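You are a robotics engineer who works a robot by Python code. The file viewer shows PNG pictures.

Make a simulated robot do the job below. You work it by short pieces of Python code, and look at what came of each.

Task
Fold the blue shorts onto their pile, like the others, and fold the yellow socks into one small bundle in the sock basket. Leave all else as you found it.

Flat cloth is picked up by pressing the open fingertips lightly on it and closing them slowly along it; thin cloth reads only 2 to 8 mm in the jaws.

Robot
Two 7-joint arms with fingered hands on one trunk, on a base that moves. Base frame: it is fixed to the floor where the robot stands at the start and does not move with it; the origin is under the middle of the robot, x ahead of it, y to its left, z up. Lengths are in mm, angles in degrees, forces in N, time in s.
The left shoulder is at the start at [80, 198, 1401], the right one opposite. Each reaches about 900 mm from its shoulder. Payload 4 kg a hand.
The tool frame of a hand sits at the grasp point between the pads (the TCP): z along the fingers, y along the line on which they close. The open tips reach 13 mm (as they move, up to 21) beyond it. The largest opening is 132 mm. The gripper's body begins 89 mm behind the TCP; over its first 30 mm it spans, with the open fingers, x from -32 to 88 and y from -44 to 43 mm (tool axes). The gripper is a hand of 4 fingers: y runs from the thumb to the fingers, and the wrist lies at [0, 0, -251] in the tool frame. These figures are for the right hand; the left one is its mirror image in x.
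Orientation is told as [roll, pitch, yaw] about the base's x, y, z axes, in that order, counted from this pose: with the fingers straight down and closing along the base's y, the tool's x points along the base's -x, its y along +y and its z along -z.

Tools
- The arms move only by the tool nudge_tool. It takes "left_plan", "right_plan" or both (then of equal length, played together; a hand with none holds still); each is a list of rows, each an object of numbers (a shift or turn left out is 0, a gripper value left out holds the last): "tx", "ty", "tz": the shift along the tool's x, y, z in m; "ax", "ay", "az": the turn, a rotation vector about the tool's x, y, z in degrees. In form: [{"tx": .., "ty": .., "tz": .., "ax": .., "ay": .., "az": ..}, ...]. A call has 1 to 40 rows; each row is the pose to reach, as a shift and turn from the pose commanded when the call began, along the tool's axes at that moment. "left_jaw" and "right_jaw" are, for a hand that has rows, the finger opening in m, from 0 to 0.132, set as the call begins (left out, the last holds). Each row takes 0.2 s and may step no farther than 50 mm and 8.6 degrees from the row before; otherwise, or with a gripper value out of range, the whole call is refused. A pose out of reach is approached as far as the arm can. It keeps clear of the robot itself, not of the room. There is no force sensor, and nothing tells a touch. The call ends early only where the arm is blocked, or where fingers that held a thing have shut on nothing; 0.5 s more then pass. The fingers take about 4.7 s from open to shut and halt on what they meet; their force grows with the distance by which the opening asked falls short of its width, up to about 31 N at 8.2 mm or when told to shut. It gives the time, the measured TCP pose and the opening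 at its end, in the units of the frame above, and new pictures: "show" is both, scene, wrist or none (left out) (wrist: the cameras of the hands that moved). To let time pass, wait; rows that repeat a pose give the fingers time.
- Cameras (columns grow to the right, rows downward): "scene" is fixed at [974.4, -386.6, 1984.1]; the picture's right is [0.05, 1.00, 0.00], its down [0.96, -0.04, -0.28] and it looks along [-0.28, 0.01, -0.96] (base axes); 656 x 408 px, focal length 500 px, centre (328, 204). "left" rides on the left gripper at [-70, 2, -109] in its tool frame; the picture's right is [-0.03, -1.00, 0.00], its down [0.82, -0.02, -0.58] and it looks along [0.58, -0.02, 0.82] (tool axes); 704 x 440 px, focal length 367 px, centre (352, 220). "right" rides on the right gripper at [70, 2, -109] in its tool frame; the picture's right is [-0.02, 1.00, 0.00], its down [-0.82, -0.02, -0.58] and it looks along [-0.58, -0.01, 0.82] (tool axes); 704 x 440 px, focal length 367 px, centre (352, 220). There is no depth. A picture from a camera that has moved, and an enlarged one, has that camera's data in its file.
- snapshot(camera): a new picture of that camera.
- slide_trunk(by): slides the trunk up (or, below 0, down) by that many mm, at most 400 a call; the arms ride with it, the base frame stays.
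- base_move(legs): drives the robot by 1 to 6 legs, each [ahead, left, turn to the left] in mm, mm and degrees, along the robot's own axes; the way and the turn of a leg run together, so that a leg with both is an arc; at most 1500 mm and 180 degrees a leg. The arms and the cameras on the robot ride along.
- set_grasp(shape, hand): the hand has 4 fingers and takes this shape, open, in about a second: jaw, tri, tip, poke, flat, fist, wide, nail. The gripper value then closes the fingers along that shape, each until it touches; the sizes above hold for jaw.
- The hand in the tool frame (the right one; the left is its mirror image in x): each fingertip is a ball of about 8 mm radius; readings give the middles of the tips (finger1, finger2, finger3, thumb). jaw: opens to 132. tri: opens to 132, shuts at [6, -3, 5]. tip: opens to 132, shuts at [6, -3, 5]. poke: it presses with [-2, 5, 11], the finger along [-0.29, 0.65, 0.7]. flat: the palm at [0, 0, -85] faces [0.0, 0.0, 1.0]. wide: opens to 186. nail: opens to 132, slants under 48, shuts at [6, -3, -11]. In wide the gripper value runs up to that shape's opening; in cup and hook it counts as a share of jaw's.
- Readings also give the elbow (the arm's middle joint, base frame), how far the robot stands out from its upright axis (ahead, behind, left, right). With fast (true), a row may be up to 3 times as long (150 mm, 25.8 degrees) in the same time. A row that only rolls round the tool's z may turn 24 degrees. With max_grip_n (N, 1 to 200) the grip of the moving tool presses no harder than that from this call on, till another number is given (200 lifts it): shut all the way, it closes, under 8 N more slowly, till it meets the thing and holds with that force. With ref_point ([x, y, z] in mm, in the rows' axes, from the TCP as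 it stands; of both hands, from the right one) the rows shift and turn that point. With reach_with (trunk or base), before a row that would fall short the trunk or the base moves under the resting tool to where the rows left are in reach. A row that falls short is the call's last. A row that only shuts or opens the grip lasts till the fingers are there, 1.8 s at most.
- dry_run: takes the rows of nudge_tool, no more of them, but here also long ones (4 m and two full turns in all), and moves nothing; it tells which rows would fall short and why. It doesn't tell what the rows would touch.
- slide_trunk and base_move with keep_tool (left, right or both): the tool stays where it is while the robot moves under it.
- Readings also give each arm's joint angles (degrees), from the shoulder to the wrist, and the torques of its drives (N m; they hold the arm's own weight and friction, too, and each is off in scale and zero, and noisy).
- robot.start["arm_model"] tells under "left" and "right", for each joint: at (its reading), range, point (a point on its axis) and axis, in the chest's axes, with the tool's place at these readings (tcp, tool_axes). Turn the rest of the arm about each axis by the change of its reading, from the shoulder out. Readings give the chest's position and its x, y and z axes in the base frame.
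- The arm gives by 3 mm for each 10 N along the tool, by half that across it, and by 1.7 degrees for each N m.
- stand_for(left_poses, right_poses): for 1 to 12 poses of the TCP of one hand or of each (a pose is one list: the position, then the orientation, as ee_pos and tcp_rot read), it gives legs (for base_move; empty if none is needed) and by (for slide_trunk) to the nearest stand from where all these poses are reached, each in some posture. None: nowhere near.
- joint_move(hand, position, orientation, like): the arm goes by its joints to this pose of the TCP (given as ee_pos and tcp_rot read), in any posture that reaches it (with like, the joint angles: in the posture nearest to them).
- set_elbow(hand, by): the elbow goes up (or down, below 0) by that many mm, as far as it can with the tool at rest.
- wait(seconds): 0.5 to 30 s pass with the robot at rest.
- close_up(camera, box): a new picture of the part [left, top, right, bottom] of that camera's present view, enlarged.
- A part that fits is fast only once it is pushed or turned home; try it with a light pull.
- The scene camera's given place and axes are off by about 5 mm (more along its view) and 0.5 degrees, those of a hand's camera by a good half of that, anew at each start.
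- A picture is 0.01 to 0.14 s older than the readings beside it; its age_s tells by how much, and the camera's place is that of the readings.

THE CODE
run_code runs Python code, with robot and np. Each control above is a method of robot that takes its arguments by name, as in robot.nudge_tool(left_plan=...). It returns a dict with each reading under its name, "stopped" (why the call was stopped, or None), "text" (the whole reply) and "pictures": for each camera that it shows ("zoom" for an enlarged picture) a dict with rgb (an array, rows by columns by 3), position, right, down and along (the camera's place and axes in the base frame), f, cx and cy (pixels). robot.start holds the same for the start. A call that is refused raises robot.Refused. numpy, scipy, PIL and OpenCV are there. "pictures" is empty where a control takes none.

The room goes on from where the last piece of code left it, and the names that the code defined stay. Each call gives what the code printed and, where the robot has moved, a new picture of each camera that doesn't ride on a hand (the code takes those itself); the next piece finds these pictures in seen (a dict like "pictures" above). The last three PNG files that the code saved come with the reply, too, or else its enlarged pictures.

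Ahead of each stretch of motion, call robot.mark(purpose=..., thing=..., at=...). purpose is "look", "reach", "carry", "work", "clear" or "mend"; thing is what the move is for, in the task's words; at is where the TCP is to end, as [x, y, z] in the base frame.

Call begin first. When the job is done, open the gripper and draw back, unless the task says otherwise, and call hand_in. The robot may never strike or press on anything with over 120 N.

Request:
begin()

```text
The code runs in /workdir/runs/start0.
time: 0.0
left_ee_pos: [384.9, -52.9, 899.1]
left_tcp_rot: [0.1, 0.1, -0.1]
left_width: 132.0
left_shape: jaw
left_fingertips: [[-18.8, 73.9, 4.6], [17.6, 74.5, 5.4], [17.4, -74.0, 5.0], [-17.9, -74.3, 4.8]]
left_joint angles: [-39.4, 1.1, 18.3, 89.4, 126.2, 139.8, -104.5]
left_joint torques: [0.14, 8.88, 9.58, 5.05, 0.07, 0.04, -0.03]
left_elbow: [152.0, 139.0, 1087.0]
right_ee_pos: [293.4, -395.5, 958.8]
right_tcp_rot: [0.1, 0.1, 0.0]
right_width: 132.0
right_shape: jaw
right_fingertips: [[17.5, 74.0, 5.3], [-17.8, 74.2, 4.9], [-18.4, -74.1, 5.4], [17.8, -73.5, 5.1]]
right_joint angles: [42.9, -37.7, 60.0, 90.4, 119.9, 147.9, -13.1]
right_joint torques: [-1.04, 4.38, 6.96, 5.77, -0.16, 0.04, -0.19]
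right_elbow: [76.0, -194.0, 1127.0]
trunk travel left (down, up): [-811.0, 29.0]
robot x, y, heading: [-0.9, -1.6, 0.1]
stands out: [480.0, 280.0, 290.0, 480.0]
chest position: [1.7, -1.3, 1401.1]
chest axes: [[1.0, 0.0, -0.0012], [0.0, 1.0, 0.0009], [0.0012, -0.0009, 1.0]]
at 0 s; pictures: scene
```

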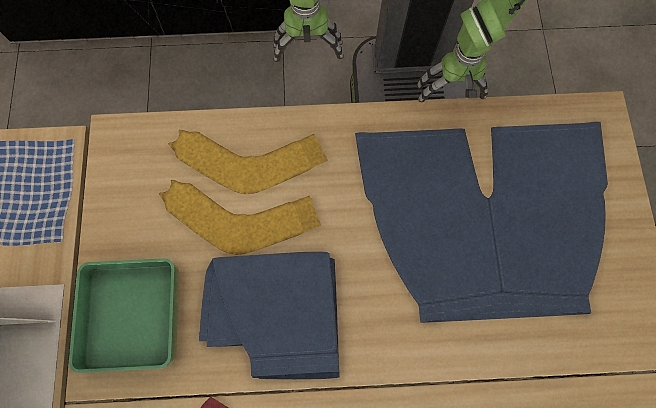

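```python
import numpy as np, cv2
from PIL import Image
print(robot.start.keys())
print({k:v for k,v in robot.start['pictures']['scene'].items() if k!='rgb'})
print(robot.start['arm_model'])
r=robot.close_up(camera='scene', box=[180,230,370,400]); Image.fromarray(r['pictures']['zoom']['rgb']).save('a.png'); print(r['text'])
r=robot.close_up(camera='scene', box=[340,100,640,340]); Image.fromarray(r['pictures']['zoom']['rgb']).save('b.png')
r=robot.close_up(camera='scene', box=[140,110,350,270]); Image.fromarray(r['pictures']['zoom']['rgb']).save('c.png')
```

```text
dict_keys(['stopped', 'text', 'time', 'left_ee_pos', 'left_tcp_rot', 'left_width', 'left_shape', 'left_fingertips', 'left_joint angles', 'left_joint torques', 'left_elbow', 'right_ee_pos', 'right_tcp_rot', 'right_width', 'right_shape', 'right_fingertips', 'right_joint angles', 'right_joint torques', 'right_elbow', 'trunk travel left (down, up)', 'robot x, y, heading', 'stands out', 'chest position', 'chest axes', 'pictures', 'arm_model'])
{'position': array([ 974.4, -386.6, 1984.1]), 'right': array([0.0468, 0.9989, 0.    ]), 'down': array([ 0.9582, -0.0449, -0.2827]), 'along': array([-0.2824,  0.0132, -0.9592]), 'f': 499.6, 'cx': 328.0, 'cy': 204.0, 'age_s': 0.091}
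{'left': {'at': [-39.4, 1.1, 18.28, 89.41, 126.18, 139.82, -104.51], 'range': [[-107.0, 107.0], [-66.0, 124.0], [-26.0, 95.0], [2.0, 147.0], [-164.0, 164.0], [-164.0, 164.0], [-172.0, 172.0]], 'point': [[78.2, 198.9, 100.1], [78.3, 198.8, 0.0], [81.0, 196.6, -167.9], [150.5, 139.5, -314.2], [230.9, 73.5, -316.7], [382.6, -51.1, -249.6], [382.7, -51.2, -319.6]], 'axis': [[-0.0012, 0.0009, 1.0], [-0.6347, -0.7727, 0.0], [-0.6347, -0.7727, 0.0], [-0.6347, -0.7727, 0.0], [-0.7311, 0.6006, -0.3236], [-0.216, 0.8389, 0.4995], [-0.0007, 0.0006, 1.0]], 'slides': [False, False, False, False, False, False, False], 'tcp': [382.8, -51.3, -500.9], 'tool_axes': [[-1.0, 0.0016, -0.0007], [0.0016, 1.0, -0.0006], [0.0007, -0.0006, -1.0]]}, 'right': {'at': [42.91, -37.75, 60.03, 90.38, 119.9, 147.95, -13.08], 'range': [[-107.0, 107.0], [-66.0, 124.0], [-26.0, 95.0], [2.0, 147.0], [-164.0, 164.0], [-164.0, 164.0], [-172.0, 172.0]], 'point': [[78.2, -196.2, 100.5], [78.3, -196.3, 0.4], [3.2, -126.4, -132.5], [74.4, -192.6, -274.1], [150.6, -263.3, -269.6], [290.7, -393.6, -189.4], [290.8, -393.6, -259.4]], 'axis': [[0.0012, -0.0009, -1.0], [-0.6808, -0.7325, -0.0001], [-0.6808, -0.7325, -0.0001], [-0.6808, -0.7325, -0.0001], [0.6755, -0.6279, 0.3866], [0.8444, -0.1954, -0.4989], [0.0014, -0.0004, -1.0]], 'slides': [False, False, False, False, False, False, False], 'tcp': [291.1, -393.7, -440.7], 'tool_axes': [[-1.0, -0.0008, -0.0014], [-0.0008, 1.0, -0.0004], [0.0014, -0.0004, -1.0]]}}
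2.40 times; it has an f, cx and cy of its own
at 0 s; pictures: a.png, b.png, c.png
```

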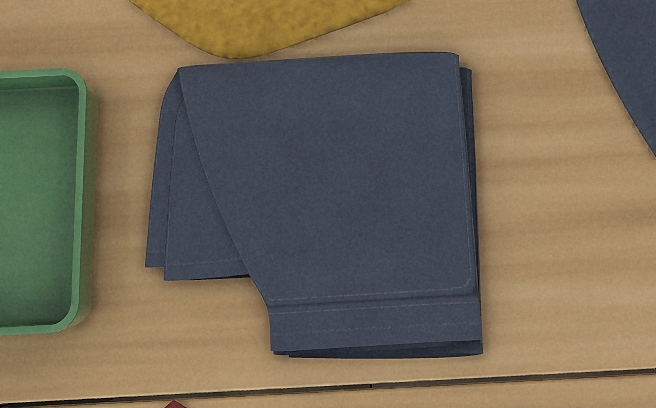

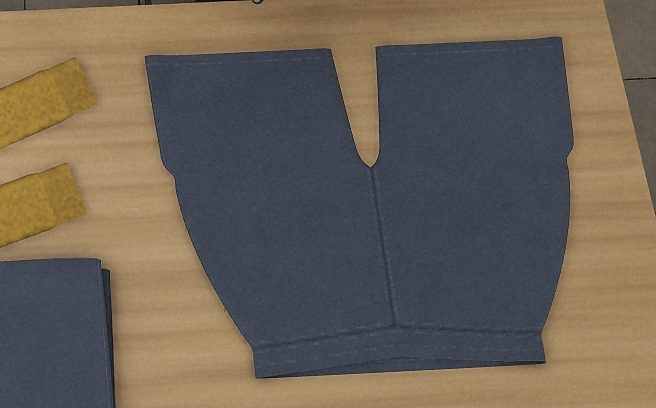

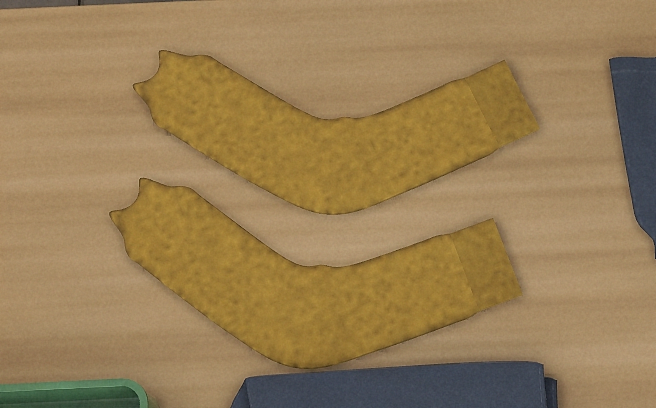

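```python
S0=robot.start['pictures']['scene']
L0=robot.snapshot(camera='left')['pictures']['left']; R0=robot.snapshot(camera='right')['pictures']['right']
Image.fromarray(L0['rgb']).save('a.png');Image.fromarray(R0['rgb']).save('b.png')
for p in (L0,R0): print({k:v for k,v in p.items() if k!='rgb'})
r=robot.close_up(camera='scene', box=[190,310,300,390]); Image.fromarray(r['pictures']['zoom']['rgb']).save('c.png')
```

```text
{'position': array([ 454.3,  -51.4, 1007.8]), 'right': array([ 0.0246, -0.9997, -0.0022]), 'down': array([-0.8153, -0.0213,  0.5785]), 'along': array([-0.5784, -0.0124, -0.8157]), 'f': 367.4, 'cx': 352.0, 'cy': 220.0, 'age_s': 0.032}
{'position': array([ 223.6, -394. , 1067.3]), 'right': array([0.0238, 0.9997, 0.0025]), 'down': array([ 0.8162, -0.0209,  0.5774]), 'along': array([ 0.5773, -0.0117, -0.8165]), 'f': 367.4, 'cx': 352.0, 'cy': 220.0, 'age_s': 0.054}
at 0 s; pictures: a.png, b.png, c.png
```

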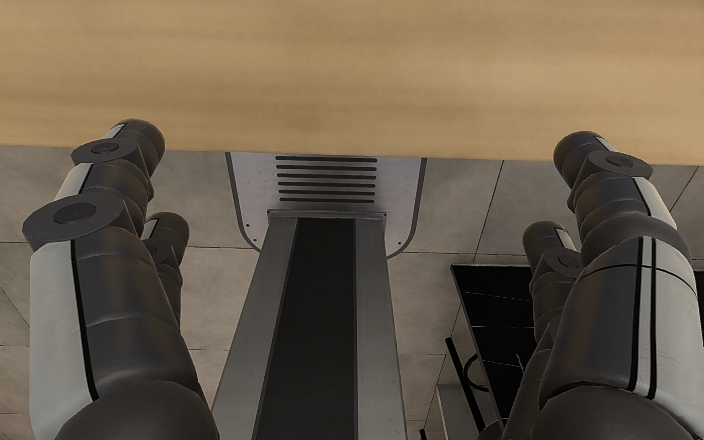

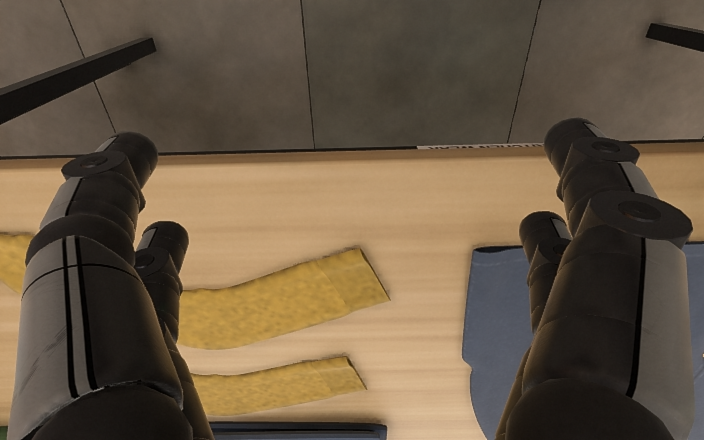

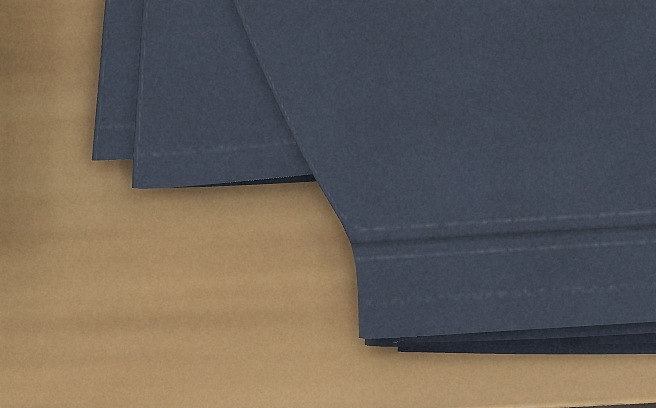

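```python
def ray(p,u,v):
    d=p['along']+p['right']*(u-p['cx'])/p['f']+p['down']*(v-p['cy'])/p['f']
    return np.array(p['position'],float),d/np.linalg.norm(d)
def onz(p,u,v,z):
    o,d=ray(p,u,v); return o+d*(z-o[2])/d[2]
def proj(p,X):
    d=np.array(X,float)-p['position']; z=d@p['along']
    return np.array([p['cx']+p['f']*(d@p['right'])/z,p['cy']+p['f']*(d@p['down'])/z])
def tri(*obs):
    A=np.zeros((3,3));b=np.zeros(3);R=[]
    for p,u,v in obs:
        o,d=ray(p,u,v);M=np.eye(3)-np.outer(d,d);A+=M;b+=M@o;R.append((o,M))
    X=np.linalg.solve(A,b);return X,[np.linalg.norm(M@(X-o)) for o,M in R]
def zoom(cam,box,name=None):
    p=robot.close_up(camera=cam,box=box)['pictures']['zoom']
    if name: Image.fromarray(p['rgb']).save(name)
    return p
Z1=zoom('scene',[280,115,400,235],'a.png')
Z2=zoom('right',[320,230,520,410],'b.png')
for p in (Z1,Z2): print({k:v for k,v in p.items() if k!='rgb'},p['rgb'].shape)
```

```text
{'position': array([ 974.4, -386.6, 1984.1]), 'right': array([0.0468, 0.9989, 0.    ]), 'down': array([ 0.9582, -0.0449, -0.2827]), 'along': array([-0.2824,  0.0132, -0.9592]), 'f': 1698.6, 'cx': 287.2, 'cy': 302.6, 'age_s': 0.091} (408, 656, 3)
{'position': array([ 223.6, -394. , 1067.3]), 'right': array([0.0238, 0.9997, 0.0025]), 'down': array([ 0.8162, -0.0209,  0.5774]), 'along': array([ 0.5773, -0.0117, -0.8165]), 'f': 898.1, 'cx': 185.8, 'cy': -24.4, 'age_s': 0.054} (440, 704, 3)
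at 0 s; pictures: a.png, b.png
```

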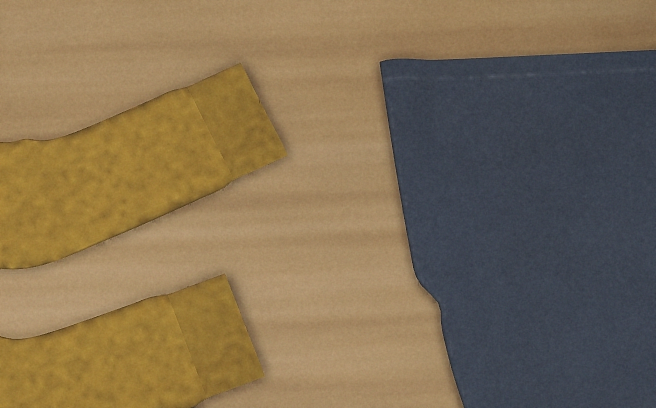

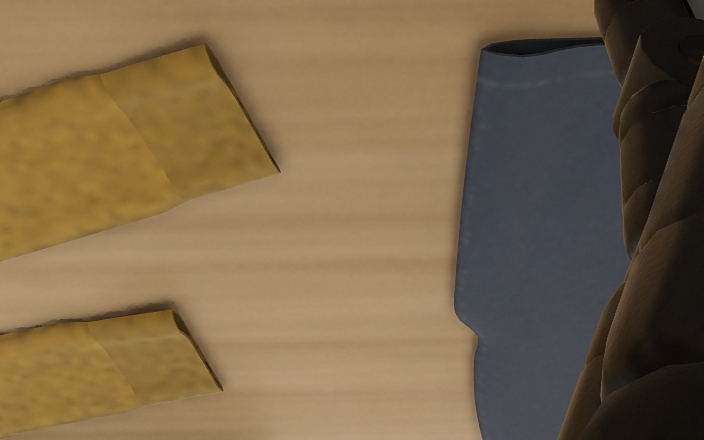

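```python
for a,b in [((244,63),(205,44)),((288,155),(281,173)),((225,274),(172,309)),((263,375),(224,391)),((380,61),(481,49)),((440,305),(478,336))]:
    print(tri((Z1,*a),(Z2,*b)))
```

```text
(array([ 438.58813849, -392.69903856,  807.82353358]), [np.float64(1.4133714254789365), np.float64(1.413371425478987)])
(array([ 512.81351231, -362.14229755,  804.75785127]), [np.float64(2.291812468797445), np.float64(2.2918124687977355)])
(array([ 604.15669745, -411.7805034 ,  806.9065299 ]), [np.float64(2.7210912009327437), np.float64(2.721091200932858)])
(array([ 680.2438213 , -387.03535937,  804.89209218]), [np.float64(3.141093265299683), np.float64(3.141093265299605)])
(array([ 442.11844076, -290.17657441,  809.84201818]), [np.float64(1.7206284164060845), np.float64(1.720628416406005)])
(array([ 633.76112355, -258.4752692 ,  804.78449111]), [np.float64(1.5800172183437249), np.float64(1.5800172183437626)])
at 0 s; pictures: none, as the robot has not moved
```

```python
def ortho(p,z,x0,x1,y0,y1,s=1.5,name=None,grid=50):
    # rows: x growing downward ; cols: y growing to the right (as scene cam)
    xs=np.arange(x0,x1,1/s);ys=np.arange(y0,y1,1/s)
    Y,X=np.meshgrid(ys,xs);P=np.stack([X,Y,np.full_like(X,z)],-1)-p['position']
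    zz=P@p['along'];u=p['cx']+p['f']*(P@p['right'])/zz;v=p['cy']+p['f']*(P@p['down'])/zz
    im=cv2.remap(p['rgb'],(u-.5).astype('f4'),(v-.5).astype('f4'),cv2.INTER_CUBIC)
    im=np.ascontiguousarray(im)
    if grid:
        ov=im.copy()
        for x in range(int(np.ceil(x0/grid)*grid),int(x1),grid):
            r=int((x-x0)*s);cv2.line(ov,(0,r),(im.shape[1],r),(255,255,255),1)
        for y in range(int(np.ceil(y0/grid)*grid),int(y1),grid):
            c=int((y-y0)*s);cv2.line(ov,(c,0),(c,im.shape[0]),(255,255,255),1)
        im=cv2.addWeighted(ov,.25,im,.75,0)
        for x in range(int(np.ceil(x0/grid)*grid),int(x1),grid):
            r=int((x-x0)*s);cv2.putText(im,str(x),(2,r-2),0,.4,(255,255,255),1)
        for y in range(int(np.ceil(y0/grid)*grid),int(y1),grid):
            c=int((y-y0)*s);cv2.putText(im,str(y),(c+2,12),0,.4,(255,255,255),1)
    if name: Image.fromarray(im).save(name)
    return im
ortho(S0,806,300,1150,-1100,500,0.95,'a.png',100);
ortho(zoom('scene',[340,100,640,340]),806,380,980,-350,400,1.5,'b.png');
ortho(zoom('scene',[50,110,360,400]),806,380,1100,-1050,-300,1.5,'c.png');
```

```text
at 0 s; pictures: a.png, b.png, c.png
```

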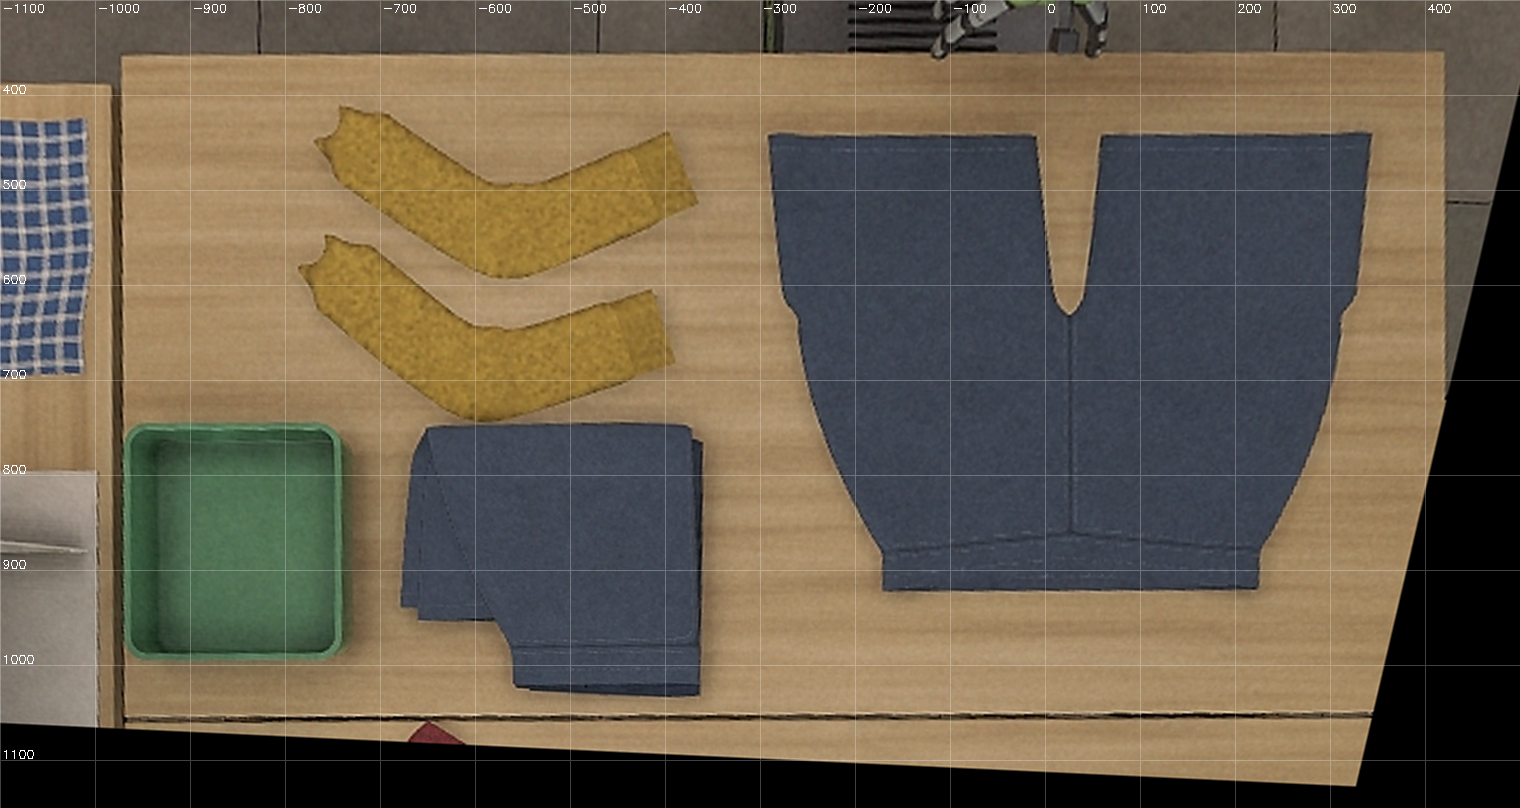

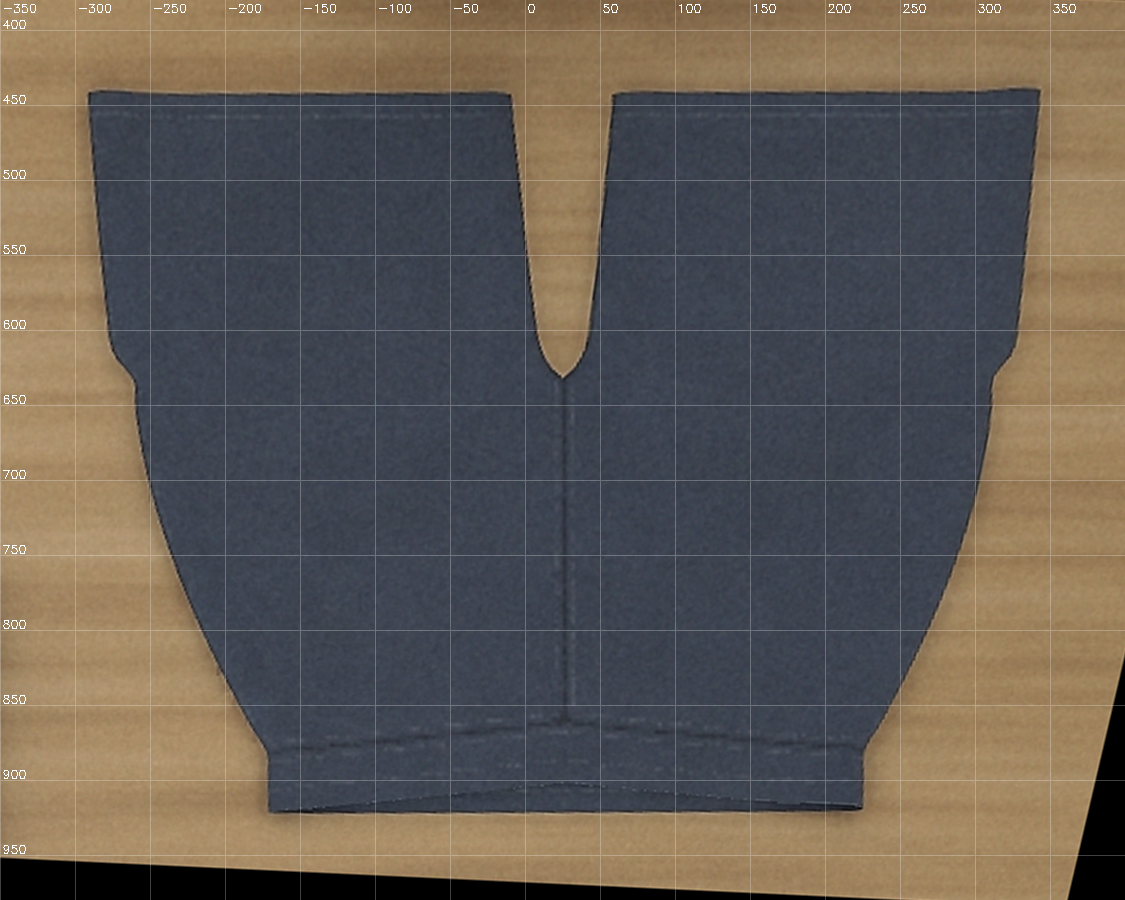

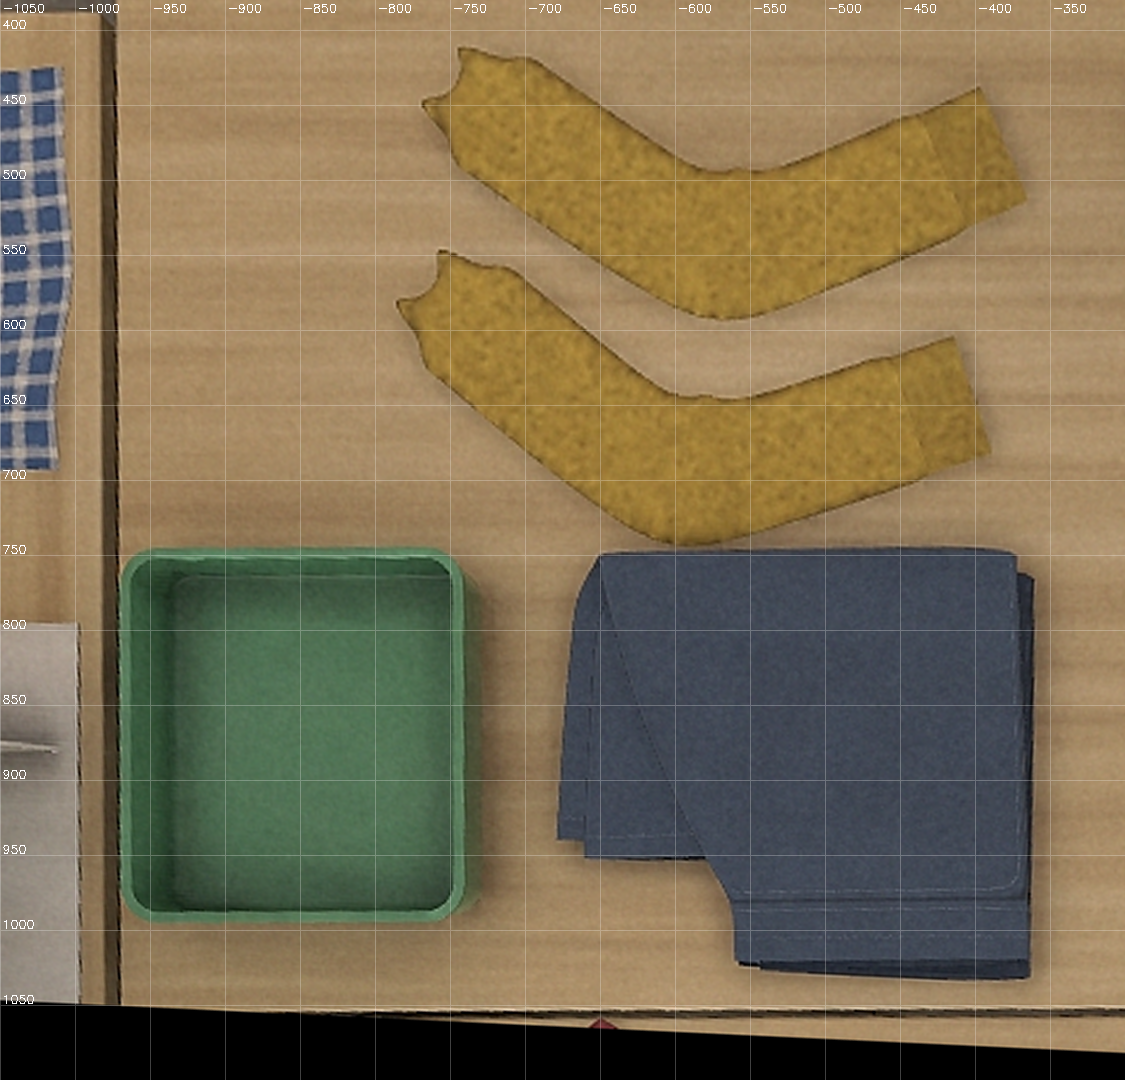

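```python
def boost(p,name,g=2.0):
    a=np.clip(p['rgb'].astype(float)*g,0,255).astype('u1');Image.fromarray(a).resize((a.shape[1]*3//2,a.shape[0]*3//2),Image.BICUBIC).save(name)
Z3=zoom('right',[200,380,400,440]);boost(Z3,'a.png',1.6)
Z4=zoom('scene',[190,245,280,355]);boost(Z4,'b.png')
Z5=zoom('scene',[280,245,370,385]);boost(Z5,'c.png')
```

```text
at 0 s; pictures: a.png, b.png, c.png
```

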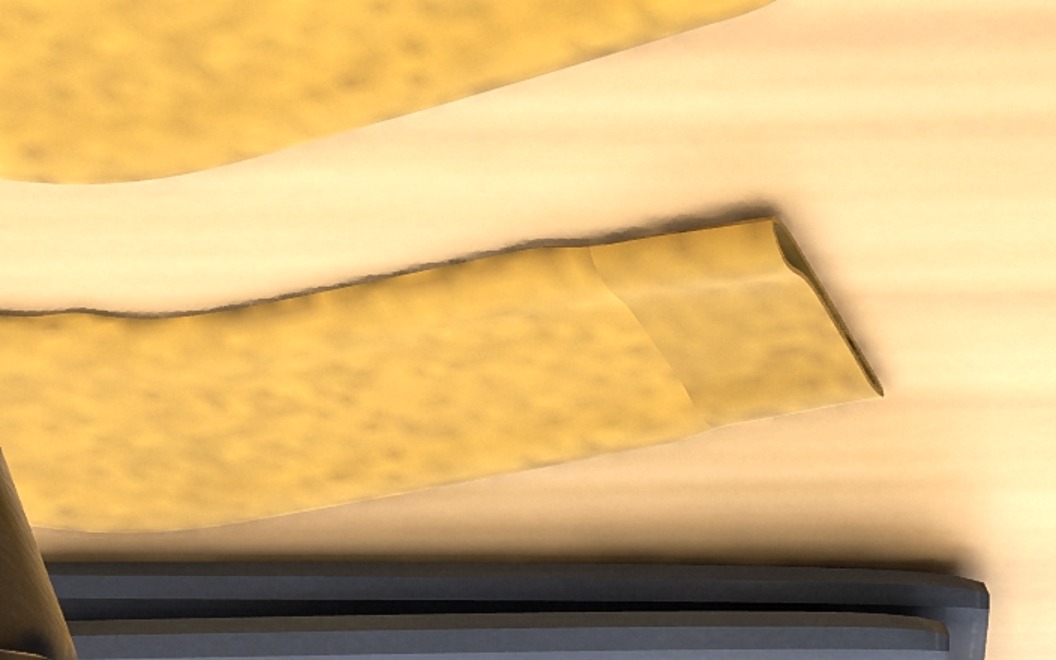

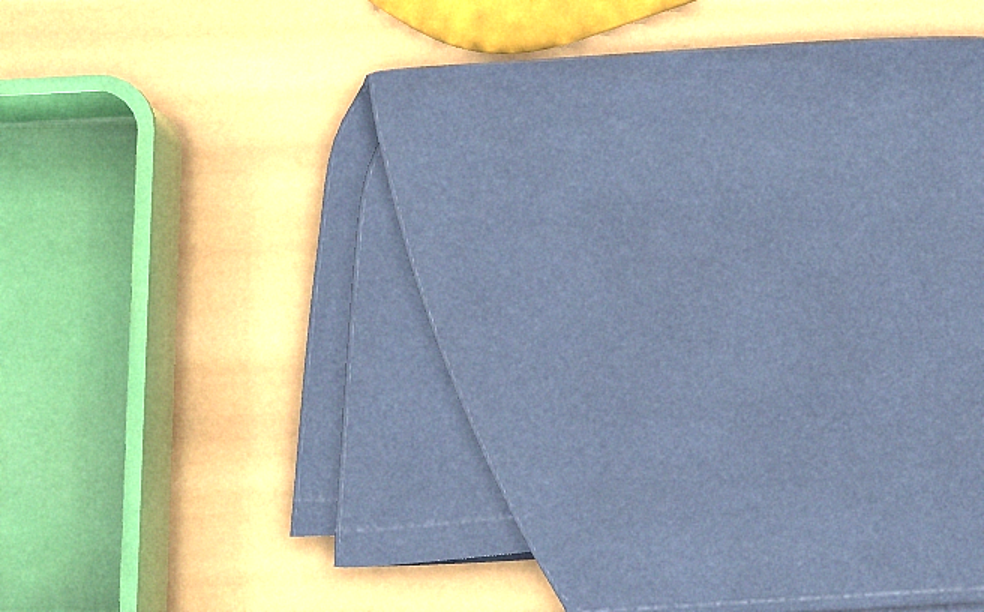

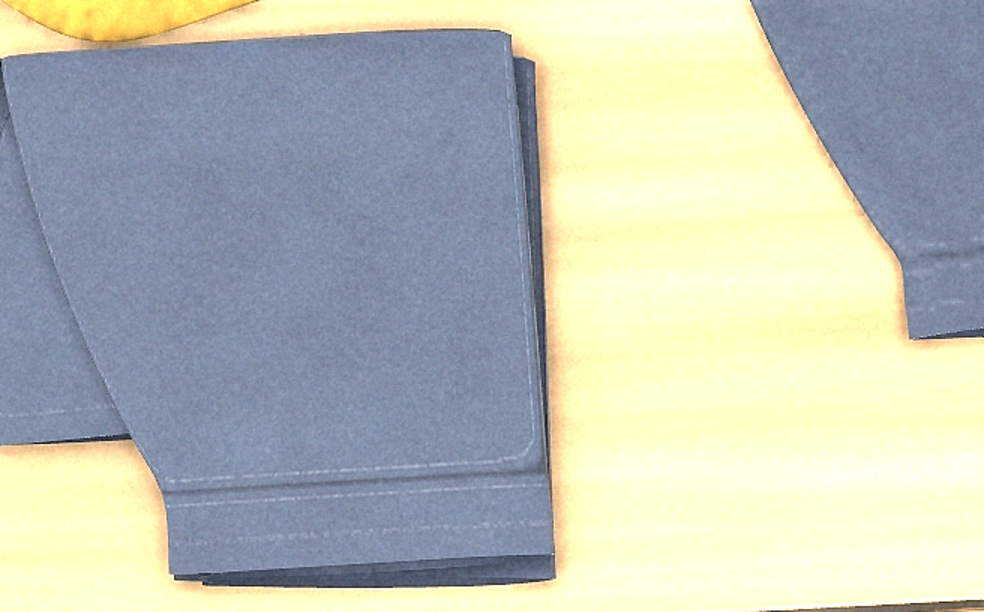

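```python
print(tri((Z3,988/1.5,597/1.5),(Z5,535/1.5,61/1.5)))
print(tri((Z3,948/1.5,635/1.5),(Z5,512/1.5,36/1.5)))
from scipy.spatial.transform import Rotation as Rot
from scipy.optimize import least_squares
AM=robot.start['arm_model']
R0t=np.diag([-1.,1.,-1.])
def rpy2R(rpy): return Rot.from_euler('xyz',rpy,degrees=True).as_matrix()@R0t
def R2rpy(R): return Rot.from_matrix(R@R0t.T).as_euler('xyz',degrees=True)
def fk(h,q):
    m=AM[h];R=np.eye(3);t=np.zeros(3);pts=[]
    for i in range(7):
        p=np.array(m['point'][i]);a=np.array(m['axis'][i]);a=a/np.linalg.norm(a)
        pts.append(R@p+t)
        Ri=Rot.from_rotvec(a*np.radians(q[i]-m['at'][i])).as_matrix()
        t=t+R@(p-Ri@p);R=R@Ri
    return R@np.array(m['tcp'])+t,R@np.array(m['tool_axes']).T,np.array(pts)
for h in('left','right'):
    p,R,pts=fk(h,AM[h]['at']);print(p,R2rpy(R),np.linalg.norm(np.diff(pts,axis=0),axis=1))
    p,R,pts=fk(h,[0,0,0,0,0,0,0]);print(p.round(),R.round(2),pts.round())
# base size from the left camera
for z in (150,200,250,300): print(z,onz(L0,226,155,z).round(),onz(L0,426,160,z).round(),onz(L0,258,256,z).round(),onz(L0,270,215,z).round())
print(onz(L0,100,148,803),onz(L0,600,162,803),onz(R0,300,151,803))
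```

```text
(array([ 765.6784427 , -358.56820829,  812.72191954]), [np.float64(2.060020008890856), np.float64(2.060020008890962)])
(array([ 754.22129855, -370.49087529,  827.41477633]), [np.float64(2.1030032305182), np.float64(2.103003230518195)])
[ 382.8  -51.3 -500.9] [-0.03434533 -0.04013448 -0.09166112] [100.1000999  167.93611881 171.7391918  104.05003604 207.46194832
  70.00014286]
[  79.  198. -892.] [[ 0.  1.  0.]
 [ 1. -0. -0.]
 [-0.  0. -1.]] [[  78.  199.  100.]
 [  78.  199.    0.]
 [  79.  199. -168.]
 [ 115.  198. -336.]
 [  79.  198. -433.]
 [  79.  198. -641.]
 [  79.  198. -711.]]
[ 291.1 -393.7 -440.7] [-0.02295039 -0.08020484  0.04585265] [100.1000999  167.89410353 171.76274334 104.04412525 207.45635686
  70.00007143]
[  79. -197. -892.] [[ 0.  1.  0.]
 [ 1. -0. -0.]
 [-0.  0. -1.]] [[  78. -196.  100.]
 [  78. -196.    0.]
 [  79. -196. -167.]
 [ 115. -197. -335.]
 [  79. -197. -433.]
 [  79. -197. -640.]
 [  79. -197. -710.]]
150 [ 40. 261. 150.] [  40. -249.  150.] [-297.  221.  150.] [-143.  169.  150.]
200 [ 65. 243. 200.] [  64. -238.  200.] [-254.  206.  200.] [-108.  156.  200.]
250 [ 89. 225. 250.] [  88. -226.  250.] [-210.  190.  250.] [-73. 143. 250.]
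300 [113. 206. 300.] [ 112. -215.  300.] [-166.  174.  300.] [-38. 130. 300.]
[358.14469549  98.18129636 803.        ] [ 356.6719615 -205.5558135  803.       ] [ 343.75243022 -436.63665088  803.        ]
at 0 s; pictures: none, as the robot has not moved
```

```python
print(onz(R0,155,45,0).round(),onz(R0,650,32,0).round())
for u,v in [(10,42),(270,28),(355,60),(375,75),(440,75),(380,98)]: print((u,v),onz(S0,u,v,0).round(),onz(S0,u,v,250).round())
print(onz(L0,452,266,0).round(),onz(L0,525,266,0).round())
boost(zoom('scene',[250,0,540,120]),'a.png',1.8)
boost(zoom('left',[200,140,560,440]),'b.png',1.5)
```

```text
[ 395. -919.    0.] [396. 385.   0.]
(10, 42) [ -450. -1777.     0.] [ -271. -1602.   250.]
(270, 28) [-469. -587.    0.] [-287. -562.  250.]
(355, 60) [-283. -205.    0.] [-124. -228.  250.]
(375, 75) [-202. -121.    0.] [ -54. -154.  250.]
(440, 75) [-188.  170.    0.] [-42. 100. 250.]
(380, 98) [ -87. -107.    0.] [  47. -142.  250.]
[-459. -440.    0.] [-451. -709.    0.]
at 0 s; pictures: a.png, b.png
```

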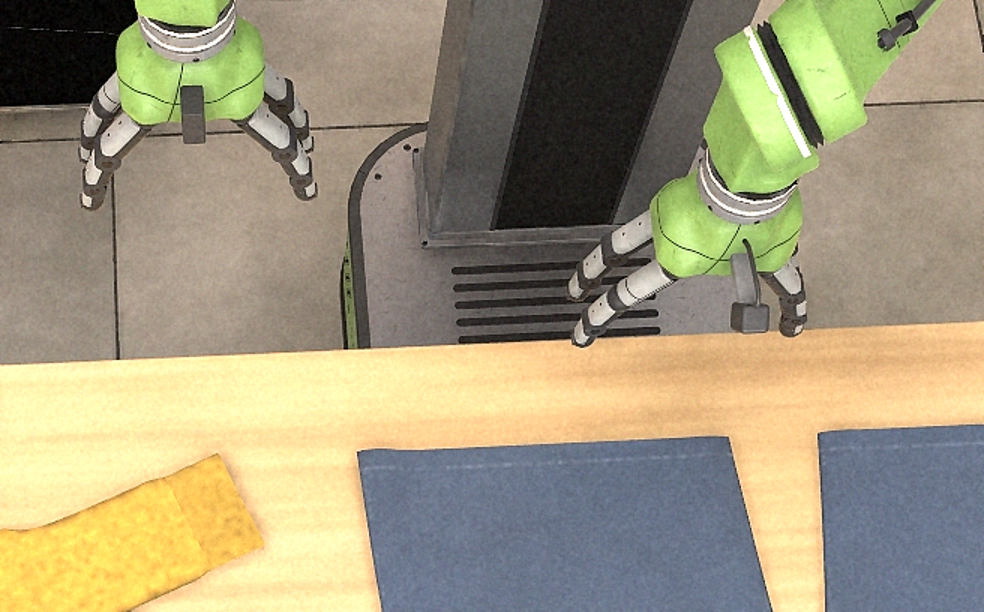

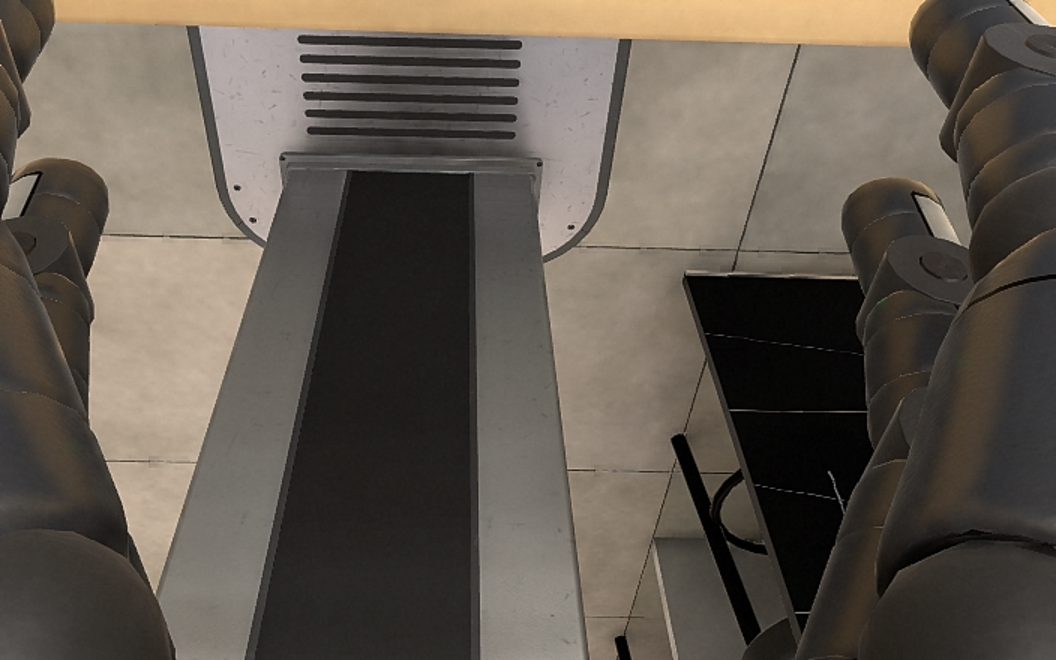

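```python
def rv(a,t):
    a=np.array(a,float);a/=np.linalg.norm(a);t=np.radians(t)
    K=np.array([[0,-a[2],a[1]],[a[2],0,-a[0]],[-a[1],a[0],0]]);return np.eye(3)+np.sin(t)*K+(1-np.cos(t))*K@K
MD={h:dict(P=np.array(AM[h]['point']),A=np.array(AM[h]['axis'])/np.linalg.norm(AM[h]['axis'],axis=1)[:,None],at=np.array(AM[h]['at']),rg=np.array(AM[h]['range']),tcp=np.array(AM[h]['tcp']),Rt=np.array(AM[h]['tool_axes']).T) for h in AM}
def fkj(h,q):
    m=MD[h];R=np.eye(3);t=np.zeros(3);pts=[];ax=[]
    for i in range(7):
        p=m['P'][i];pts.append(R@p+t);ax.append(R@m['A'][i])
        Ri=rv(m['A'][i],q[i]-m['at'][i]);t=t+R@(p-Ri@p);R=R@Ri
    return R@m['tcp']+t,R@m['Rt'],np.array(pts),np.array(ax)
def ik(h,p,R,stand,q0,it=60):
    bx,by,hd,cz=stand;Rb=rv([0,0,1],hd);c=np.array([bx+2.6,by,cz])
    pl=Rb.T@(np.array(p,float)-c);Rl=Rb.T@R;q=np.array(q0,float);rg=MD[h]['rg']+[3,-3]
    for k in range(it):
        pp,RR,pts,ax=fkj(h,q)
        e=np.r_[(pl-pp),200*Rot.from_matrix(Rl@RR.T).as_rotvec()]
        if np.linalg.norm(e)<.3: break
        J=np.vstack([np.cross(ax,pp-pts).T,200*ax.T]);w=np.ones(7)
        for _ in range(3):
            Jw=J*w;dq=np.degrees(w*(Jw.T@np.linalg.solve(Jw@Jw.T+100*np.eye(6),e)))
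            b=((q<=rg[:,0]+1e-6)&(dq<0))|((q>=rg[:,1]-1e-6)&(dq>0))
            if not b.any():break
            w[b]=0
        dq*=min(1,12/max(1e-9,abs(dq).max()));q=np.clip(q+dq,rg[:,0],rg[:,1])
    pp,RR,pts,ax=fkj(h,q)
    W=np.vstack([pts,pp])@Rb.T+c
    return q,np.linalg.norm(e),W
def ori(yaw=0,fx=0,fy=0):
    # fingers lean toward +x by fx, toward +y by fy ; yaw first
    return rv([1,0,0],fy)@rv([0,1,0],-fx)@rv([0,0,1],yaw)@R0t
def segd(A,B):
    a=np.vstack([np.linspace(A[i],A[i+1],8) for i in range(1,len(A)-1)]);b=np.vstack([np.linspace(B[i],B[i+1],8) for i in range(1,len(B)-1)])
    return np.linalg.norm(a[:,None]-b[None],axis=2).min()
qL0=np.array(AM['left']['at']);qR0=np.array(AM['right']['at'])
for bx in (160,200,240):
  for cz in (1250,1320):
    print('bx',bx,'cz',cz)
    qL,qR=qL0,qR0
    for by,N,oN,F,oF in [(50,(470,310,818),ori(),(900,197,822),ori(0,35)),(50,(470,230,950),ori(),(900,150,900),ori(0,35,10)),(-150,(470,26,1000),ori(),(900,26,920),ori(0,35,20)),(-330,(470,-150,950),ori(),(900,-80,900),ori(0,35,25)),(-330,(470,-240,830),ori(),(900,-125,830),ori(0,35,30))]:
        qL,eL,WL=ik('left',N,oN,(bx,by,0,cz),qL);qR,eR,WR=ik('right',F,oF,(bx,by,0,cz),qR)
        print(by,qL.round(),round(eL),WL[3].round(),'|',qR.round(),round(eR),WR[3].round(),round(segd(WL,WR)))
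```

```text
bx 160 cz 1250
50 [  15.  -46.   57.  104.  116.  153. -169.] 0 [187. 234. 975.] | [-34.  66. -10.  23. 141.  60. 117.] 11 [ 502.   27. 1120.] 253
50 [  -5.  -63.   92.   93.  108.  161. -157.] 44 [ 205.  252. 1044.] | [-27.  45.   8.  53. 148.  83.  97.] 0 [ 485.  -23. 1057.] 222
-150 [  -6.  -63.   92.  100.  108.  161. -156.] 71 [ 205.   52. 1044.] | [-30.  52.   4.  47. 156.  74. 106.] 0 [ 492. -199. 1082.] 192
-330 [  -5.  -63.   92.   93.  108.  161. -157.] 44 [ 205. -128. 1044.] | [-35.  72. -12.  26. 161.  51. 123.] 5 [ 504. -339. 1145.] 163
-330 [ -25.  -45.   61.  100.  112.  157. -132.] 0 [ 208. -116.  980.] | [-33.  62. -18.  42. 161.  48. 126.] 23 [ 483. -369. 1073.] 115
bx 160 cz 1320
50 [  15.  -32.   29.  112.  127.  139. -158.] 0 [ 179.  232. 1008.] | [-33.  74. -19.   8. 142.  38. 131.] 34 [ 508.   29. 1206.] 259
50 [  -5.  -62.   81.   98.  108.  161. -157.] 0 [ 183.  253. 1093.] | [-27.  85. -23.   5. 155.  41. 120.] 16 [ 537.    5. 1258.] 231
-150 [  -6.  -63.   92.   91.  108.  161. -156.] 33 [ 205.   52. 1114.] | [-31.  86. -23.   5. 161.  34. 127.] 7 [ 526. -174. 1263.] 189
-330 [  -5.  -62.   82.   97.  110.  160. -156.] 0 [ 183. -127. 1095.] | [-36.  62.  -7.  26. 161.  44. 127.] 24 [ 489. -346. 1175.] 171
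-330 [ -25.  -34.   37.  106.  126.  141. -119.] 0 [ 199. -111. 1015.] | [-33.  61.  -7.  11. 161.  22. 141.] 33 [ 496. -360. 1171.] 120
bx 200 cz 1250
50 [  18.  -53.   54.  112.  119.  149. -169.] 0 [190. 219. 983.] | [-36.  50.  -0.  40. 137.  74. 111.] 0 [ 508.   18. 1062.] 259
50 [  -6.  -63.   62.  129.  108.  161. -156.] 49 [ 167.  260. 1005.] | [-29.  35.  13.  63. 144.  91.  95.] 0 [ 495.  -29. 1026.] 246
-150 [  -6.  -63.   60.  138.  109.  161. -155.] 77 [ 161.   61. 1004.] | [-32.  41.  10.  59. 152.  83. 105.] 0 [ 503. -205. 1046.] 222
-330 [  -6.  -63.   62.  129.  108.  161. -156.] 49 [ 167. -120. 1005.] | [-37.  52.   1.  45. 157.  67. 118.] 0 [ 511. -352. 1076.] 199
-330 [ -30.  -48.   54.  111.  109.  161. -131.] 0 [221. -97. 974.] | [-34.  48. -12.  58. 161.  59. 121.] 13 [ 491. -384. 1025.] 132
bx 200 cz 1320
50 [  18.  -39.   27.  118.  129.  135. -159.] 0 [ 182.  216. 1017.] | [-36.  68. -15.  13. 138.  47. 132.] 9 [ 534.   36. 1186.] 261
50 [  -6.  -63.   67.  115.  108.  161. -156.] 8 [ 181.  259. 1079.] | [-30.  85. -23.   5. 151.  48. 121.] 41 [ 570.   18. 1260.] 241
-150 [  -7.  -63.   64.  125.  108.  161. -155.] 38 [ 171.   62. 1076.] | [-33.  86. -23.   5. 161.  40. 125.] 30 [ 562. -166. 1266.] 234
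-330 [  -6.  -63.   67.  115.  108.  161. -156.] 8 [ 181. -121. 1079.] | [-37.  79. -18.   5. 161.  29. 137.] 3 [ 543. -326. 1241.] 188
-330 [ -30.  -32.   23.  120.  123.  144. -117.] 0 [ 212.  -91. 1006.] | [-34.  74. -21.   5. 161.  14. 146.] 15 [ 542. -348. 1200.] 148
bx 240 cz 1250
50 [  22.  -60.   51.  120.  123.  144. -169.] 0 [194. 196. 995.] | [-38.  38.   6.  54. 134.  83. 107.] 0 [ 515.    6. 1023.] 266
50 [  -7.  -63.   48.  144.  108.  161. -154.] 51 [ 164.  268. 1002.] | [-31.  26.  17.  72. 141.  97.  93.] 0 [ 507.  -35. 1003.] 255
-150 [  -2.  -63.   53.  144.  113.  161. -157.] 82 [ 179.   55. 1002.] | [-35.  33.  14.  68. 148.  90. 104.] 0 [ 516. -211. 1019.] 219
-330 [  -7.  -63.   48.  144.  108.  161. -154.] 51 [ 164. -112. 1002.] | [-40.  42.   6.  57. 153.  75. 117.] 0 [ 522. -360. 1040.] 208
-330 [ -36.  -51.   48.  120.  109.  160. -125.] 0 [237. -70. 975.] | [-35.  41. -12.  71. 161.  65. 118.] 5 [ 502. -399.  993.] 148
bx 240 cz 1320
50 [  22.  -45.   24.  125.  132.  131. -160.] 0 [ 188.  194. 1031.] | [-38.  44.  -2.  41. 137.  67. 119.] 0 [ 521.   12. 1098.] 266
50 [  -7.  -63.   53.  130.  108.  161. -154.] 12 [ 178.  267. 1072.] | [-31.  25.  12.  68. 145.  84. 100.] 0 [ 495.  -42. 1058.] 250
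-150 [  -9.  -63.   48.  142.  108.  161. -153.] 40 [ 165.   72. 1072.] | [-35.  31.  10.  63. 152.  77. 110.] 0 [ 506. -218. 1074.] 230
-330 [  -7.  -63.   53.  130.  108.  161. -154.] 12 [ 178. -113. 1072.] | [-40.  43.   2.  49. 156.  61. 123.] 0 [ 519. -362. 1102.] 200
-330 [ -36.  -31.   10.  132.  123.  144. -111.] 0 [ 229.  -64. 1007.] | [-36.  42. -12.  56. 161.  49. 128.] 13 [ 503. -392. 1067.] 142
at 0 s; pictures: none, as the robot has not moved
```

```python
def chk(seq,qL=qL0,qR=qR0):
    for st,N,oN,F,oF in seq:
        qL,eL,WL=ik('left',N,oN,st,qL);qR,eR,WR=ik('right',F,oF,st,qR)
        print(st,qL.round(),round(eL),WL[3].round(),'|',qR.round(),round(eR),WR[3].round(),round(segd(WL,WR)))
    return qL,qR
for bx,cz in ((175,1280),):
    A=(bx,10,25,cz);B=(bx+15,-330,30,cz)
    chk([(A,(470,310,818),ori(),(895,197,822),ori(0,22)),
         (A,(470,270,920),ori(),(895,165,885),ori(0,25,5)),
         (A,(470,190,970),ori(0,10,0),(895,130,915),ori(0,28,10)),
         (A,(470,150,990),ori(0,15,0),(895,110,925),ori(0,28,10)),
         (B,(470,-150,970),ori(0,10,0),(895,-90,900),ori(0,30,15)),
         (B,(470,-240,830),ori(),(895,-125,830),ori(0,30,20)),
         (B,(647,0,900),ori(90),(647,-240,900),ori(90)),
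         (B,(647,0,818),ori(90),(647,-240,818),ori(90)),
         (B,(700,0,1120),ori(90,35),(700,-240,1120),ori(90,35)),
         ((280,-520,0,cz),(1030,-390,1110),ori(90,45),(1030,-630,1110),ori(90,45)),
         ((280,-520,0,cz),(900,-390,1030),ori(90,45),(900,-630,1030),ori(90,45)),
         ((280,-520,0,cz),(750,-390,870),ori(90,45),(750,-630,870),ori(90,45)),
        ])
```

```text
(175, 10, 25, 1280) [  -9.  -22.   41.   95.  117.  152. -169.] 0 [188. 230. 977.] | [-10.  45.   3.  44. 141.  89. 101.] 0 [ 551.   20. 1077.] 283
(175, 10, 25, 1280) [ -16.  -46.   89.   74.  110.  160. -169.] 0 [ 185.  226. 1065.] | [ -6.  32.  15.  62. 139. 102.  90.] 0 [ 532.  -12. 1049.] 273
(175, 10, 25, 1280) [ -32.  -51.   88.   90.  107.  161. -155.] 0 [ 164.  223. 1062.] | [ -2.  24.  20.  73. 142. 105.  85.] 0 [ 519.  -40. 1030.] 232
(175, 10, 25, 1280) [ -42.  -50.   86.   96.  104.  161. -147.] 0 [ 164.  223. 1057.] | [  0.  22.  22.  75. 142. 108.  82.] 0 [ 518.  -48. 1029.] 204
(190, -330, 30, 1280) [ -37.  -50.   88.   89.  108.  161. -155.] 0 [ 163. -119. 1062.] | [ -7.  28.  14.  69. 144.  94. 103.] 0 [ 533. -327. 1033.] 185
(190, -330, 30, 1280) [ -51.  -24.   51.   87.  118.  150. -130.] 0 [ 196. -132.  993.] | [ -2.  22.  10.  71. 156.  80. 105.] 0 [ 512. -364. 1001.] 127
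(190, -330, 30, 1280) [-16.  20.  32.  65. 111. 159. -83.] 0 [ 366.  -69. 1047.] | [ -7. -26.  74.  69. 109. 161. -34.] 0 [ 419. -415. 1043.] 233
(190, -330, 30, 1280) [-16.  25.  11.  72. 128. 137. -66.] 0 [ 354.  -72. 1012.] | [ -7. -17.  46.  82. 122. 145. -20.] 0 [ 411. -421.  992.] 233
(190, -330, 30, 1280) [-13.  25.  35.  91. 120. 160. -80.] 0 [ 385.  -51. 1075.] | [-18. -26.  92.  80.  80. 161. -43.] 1 [ 421. -391. 1094.] 238
(280, -520, 0, 1280) [ -8.  44.   6.  89. 136. 116. -33.] 0 [ 628. -359. 1080.] | [-10.  32.  33.  70. 138. 110. -28.] 0 [ 613. -672. 1099.] 240
(280, -520, 0, 1280) [-11.  17.  10. 117. 130. 122. -36.] 0 [ 514. -351.  985.] | [-13.   1.  40.  97. 133. 114. -28.] 0 [ 495. -685. 1008.] 240
(280, -520, 0, 1280) [-18. -15.  -5. 136. 142.  86.  -8.] 0 [ 296. -300.  948.] | [-22. -29.  22. 120. 139.  84.  -3.] 0 [ 299. -742.  962.] 240
at 0 s; pictures: none, as the robot has not moved
```

```python
ST={'r':robot.start};cmd={}
def sync(r,hs=('left','right')):
    ST['r']=r
    for h in hs: cmd[h]=(np.array(r[h+'_ee_pos'],float),rpy2R(r[h+'_tcp_rot']))
sync(robot.start)
def show(r,full=False):
    print('t',r['time'],'stopped:',r['stopped'],'base',r.get('robot x, y, heading'),'chest',r.get('chest position'))
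    for h in('left','right'):
        if h+'_ee_pos' in r:
            print(' ',h,r[h+'_ee_pos'],r[h+'_tcp_rot'],'w',r[h+'_width'],'err',(np.array(r[h+'_ee_pos'])-cmd[h][0]).round(1))
            if full: print('    q',r[h+'_joint angles'],'tq',r[h+'_joint torques'],'elb',r[h+'_elbow'],'\n    tips',r[h+'_fingertips'],'tipz',tips(r,h)[:,2].round(1))
def tips(r,h): return np.array(r[h+'_ee_pos'])+np.array(r[h+'_fingertips'])@rpy2R(r[h+'_tcp_rot']).T
def rows_for(h,poses):
    p0,Rc=cmd[h];out=[]
    for p,R in poses:
        t=Rc.T@(np.array(p,float)-p0)/1000;a=Rot.from_matrix(Rc.T@R).as_rotvec(degrees=True)
        out.append(dict(tx=t[0],ty=t[1],tz=t[2],ax=a[0],ay=a[1],az=a[2]))
    return [{k:float(v) for k,v in o.items()} for o in out]
from scipy.interpolate import PchipInterpolator
def path(wps,step=35,astep=7,n=None,ease=True):
    """wps: {hand:[(p,R),...]} same count per hand; smooth path through them from the commanded pose"""
    hs=list(wps);K=len(wps[hs[0]]);seg=np.zeros(K)
    full={h:[cmd[h]]+[(np.array(p,float),R) for p,R in wps[h]] for h in hs}
    for h in hs:
        f=full[h]
        for k in range(K):
            seg[k]=max(seg[k],np.linalg.norm(f[k+1][0]-f[k][0])/step,np.degrees(Rot.from_matrix(f[k][1].T@f[k+1][1]).magnitude())/astep,.05)
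    T=np.r_[0,np.cumsum(seg)]
    if n is None: n=int(np.ceil(T[-1]))+(2 if ease else 0)
    v=np.ones(n)
    if ease and n>=4: v[0]=.5;v[-1]=.35;v[-2]=.7
    ts=np.cumsum(v)/v.sum()*T[-1];out={}
    for h in hs:
        f=full[h];P=PchipInterpolator(T,np.array([a for a,b in f]))(ts)
        from scipy.spatial.transform import Slerp
        Rs=Slerp(T,Rot.from_matrix([b for a,b in f]))(np.clip(ts,0,T[-1])).as_matrix()
        out[h]=list(zip(P,Rs))
    return out
def dry(P):
    r=robot.dry_run(**{h+'_plan':rows_for(h,P[h]) for h in P});print(r['text']);return r
def play(P,jaw={},full=False,**kw):
    a={h+'_plan':rows_for(h,P[h]) for h in P}
    for h in jaw:a[h+'_jaw']=jaw[h]/1000
    r=robot.nudge_tool(**a,**kw);ST['r']=r
    for h in P: cmd[h]=(np.array(P[h][-1][0],float),P[h][-1][1])
    if r['stopped']: print('STOPPED',r['text']);sync(r,list(P))
    show(r,full);return r
def leg_to(x,y,hd):
    bx,by,bh=ST['r']['robot x, y, heading'];th=hd-bh
    d=rv([0,0,1],-(bh+th/2))@np.array([x-bx,y-by,0]);k=np.sinc(np.radians(th/2)/np.pi)
    return [float(d[0]/k),float(d[1]/k),float(th)]
robot.mark(purpose='reach',thing='blue shorts',at=[470,310,818])
print(leg_to(175,0,25))
r=robot.base_move(legs=[leg_to(175,0,25)]);sync(r);print(r['text'])
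```

```text
[173.40623164156523, -36.94989405166354, 24.9]
time: 2.9
left_ee_pos: [549.2, 116.5, 899.2]
left_tcp_rot: [0.1, 0.2, 24.8]
left_width: 132.0
left_shape: jaw
left_fingertips: [[-18.8, 73.9, 4.6], [17.6, 74.5, 5.4], [17.4, -74.0, 5.0], [-17.9, -74.3, 4.8]]
left_joint angles: [-39.4, 0.3, 20.1, 88.4, 126.2, 139.8, -104.5]
left_joint torques: [-0.23, 8.49, 10.05, 5.15, -0.01, 0.14, 0.0]
left_elbow: [256.0, 191.0, 1088.0]
right_ee_pos: [610.4, -232.8, 958.8]
right_tcp_rot: [0.1, 0.2, 25.0]
right_width: 132.0
right_shape: jaw
right_fingertips: [[17.5, 74.0, 5.3], [-17.8, 74.2, 4.9], [-18.4, -74.1, 5.4], [17.8, -73.5, 5.1]]
right_joint angles: [42.9, -35.8, 57.0, 92.7, 117.5, 150.9, -15.5]
right_joint torques: [-0.51, 4.0, 7.07, 6.2, -0.05, -0.02, -0.25]
right_elbow: [329.0, -142.0, 1121.0]
trunk travel left (down, up): [-810.0, 30.0]
robot x, y, heading: [178.7, 0.5, 25.0]
stands out: [480.0, 280.0, 290.0, 480.0]
chest position: [180.5, 2.0, 1400.7]
chest axes: [[0.907, 0.4211, -0.0023], [-0.4211, 0.907, 0.001], [0.0025, 0.0001, 1.0]]
at 3 s; pictures: scene
```

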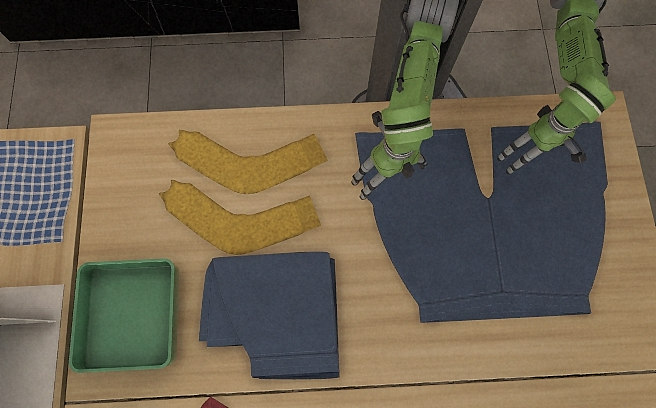

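```python
L1=robot.snapshot(camera='left')['pictures']['left']; R1=robot.snapshot(camera='right')['pictures']['right']
Image.fromarray(L1['rgb']).save('a.png');Image.fromarray(R1['rgb']).save('b.png')
P=path({'left':[((472,312,995),ori(10))],'right':[((903,197,1005),ori(0,22))]},step=42)
print(len(P['left']));dry(P);
```

```text
15
every row is in reach
left fingertips at the last pose, as now bent (base frame): [[475.0, 388.0, 991.0], [439.0, 382.0, 991.0], [465.0, 236.0, 991.0], [501.0, 242.0, 991.0]]
right fingertips at the last pose, as now bent (base frame): [[887.0, 271.0, 996.0], [920.0, 271.0, 1009.0], [920.0, 123.0, 1009.0], [886.0, 123.0, 995.0]]
at 3 s; pictures: scene, a.png, b.png
```

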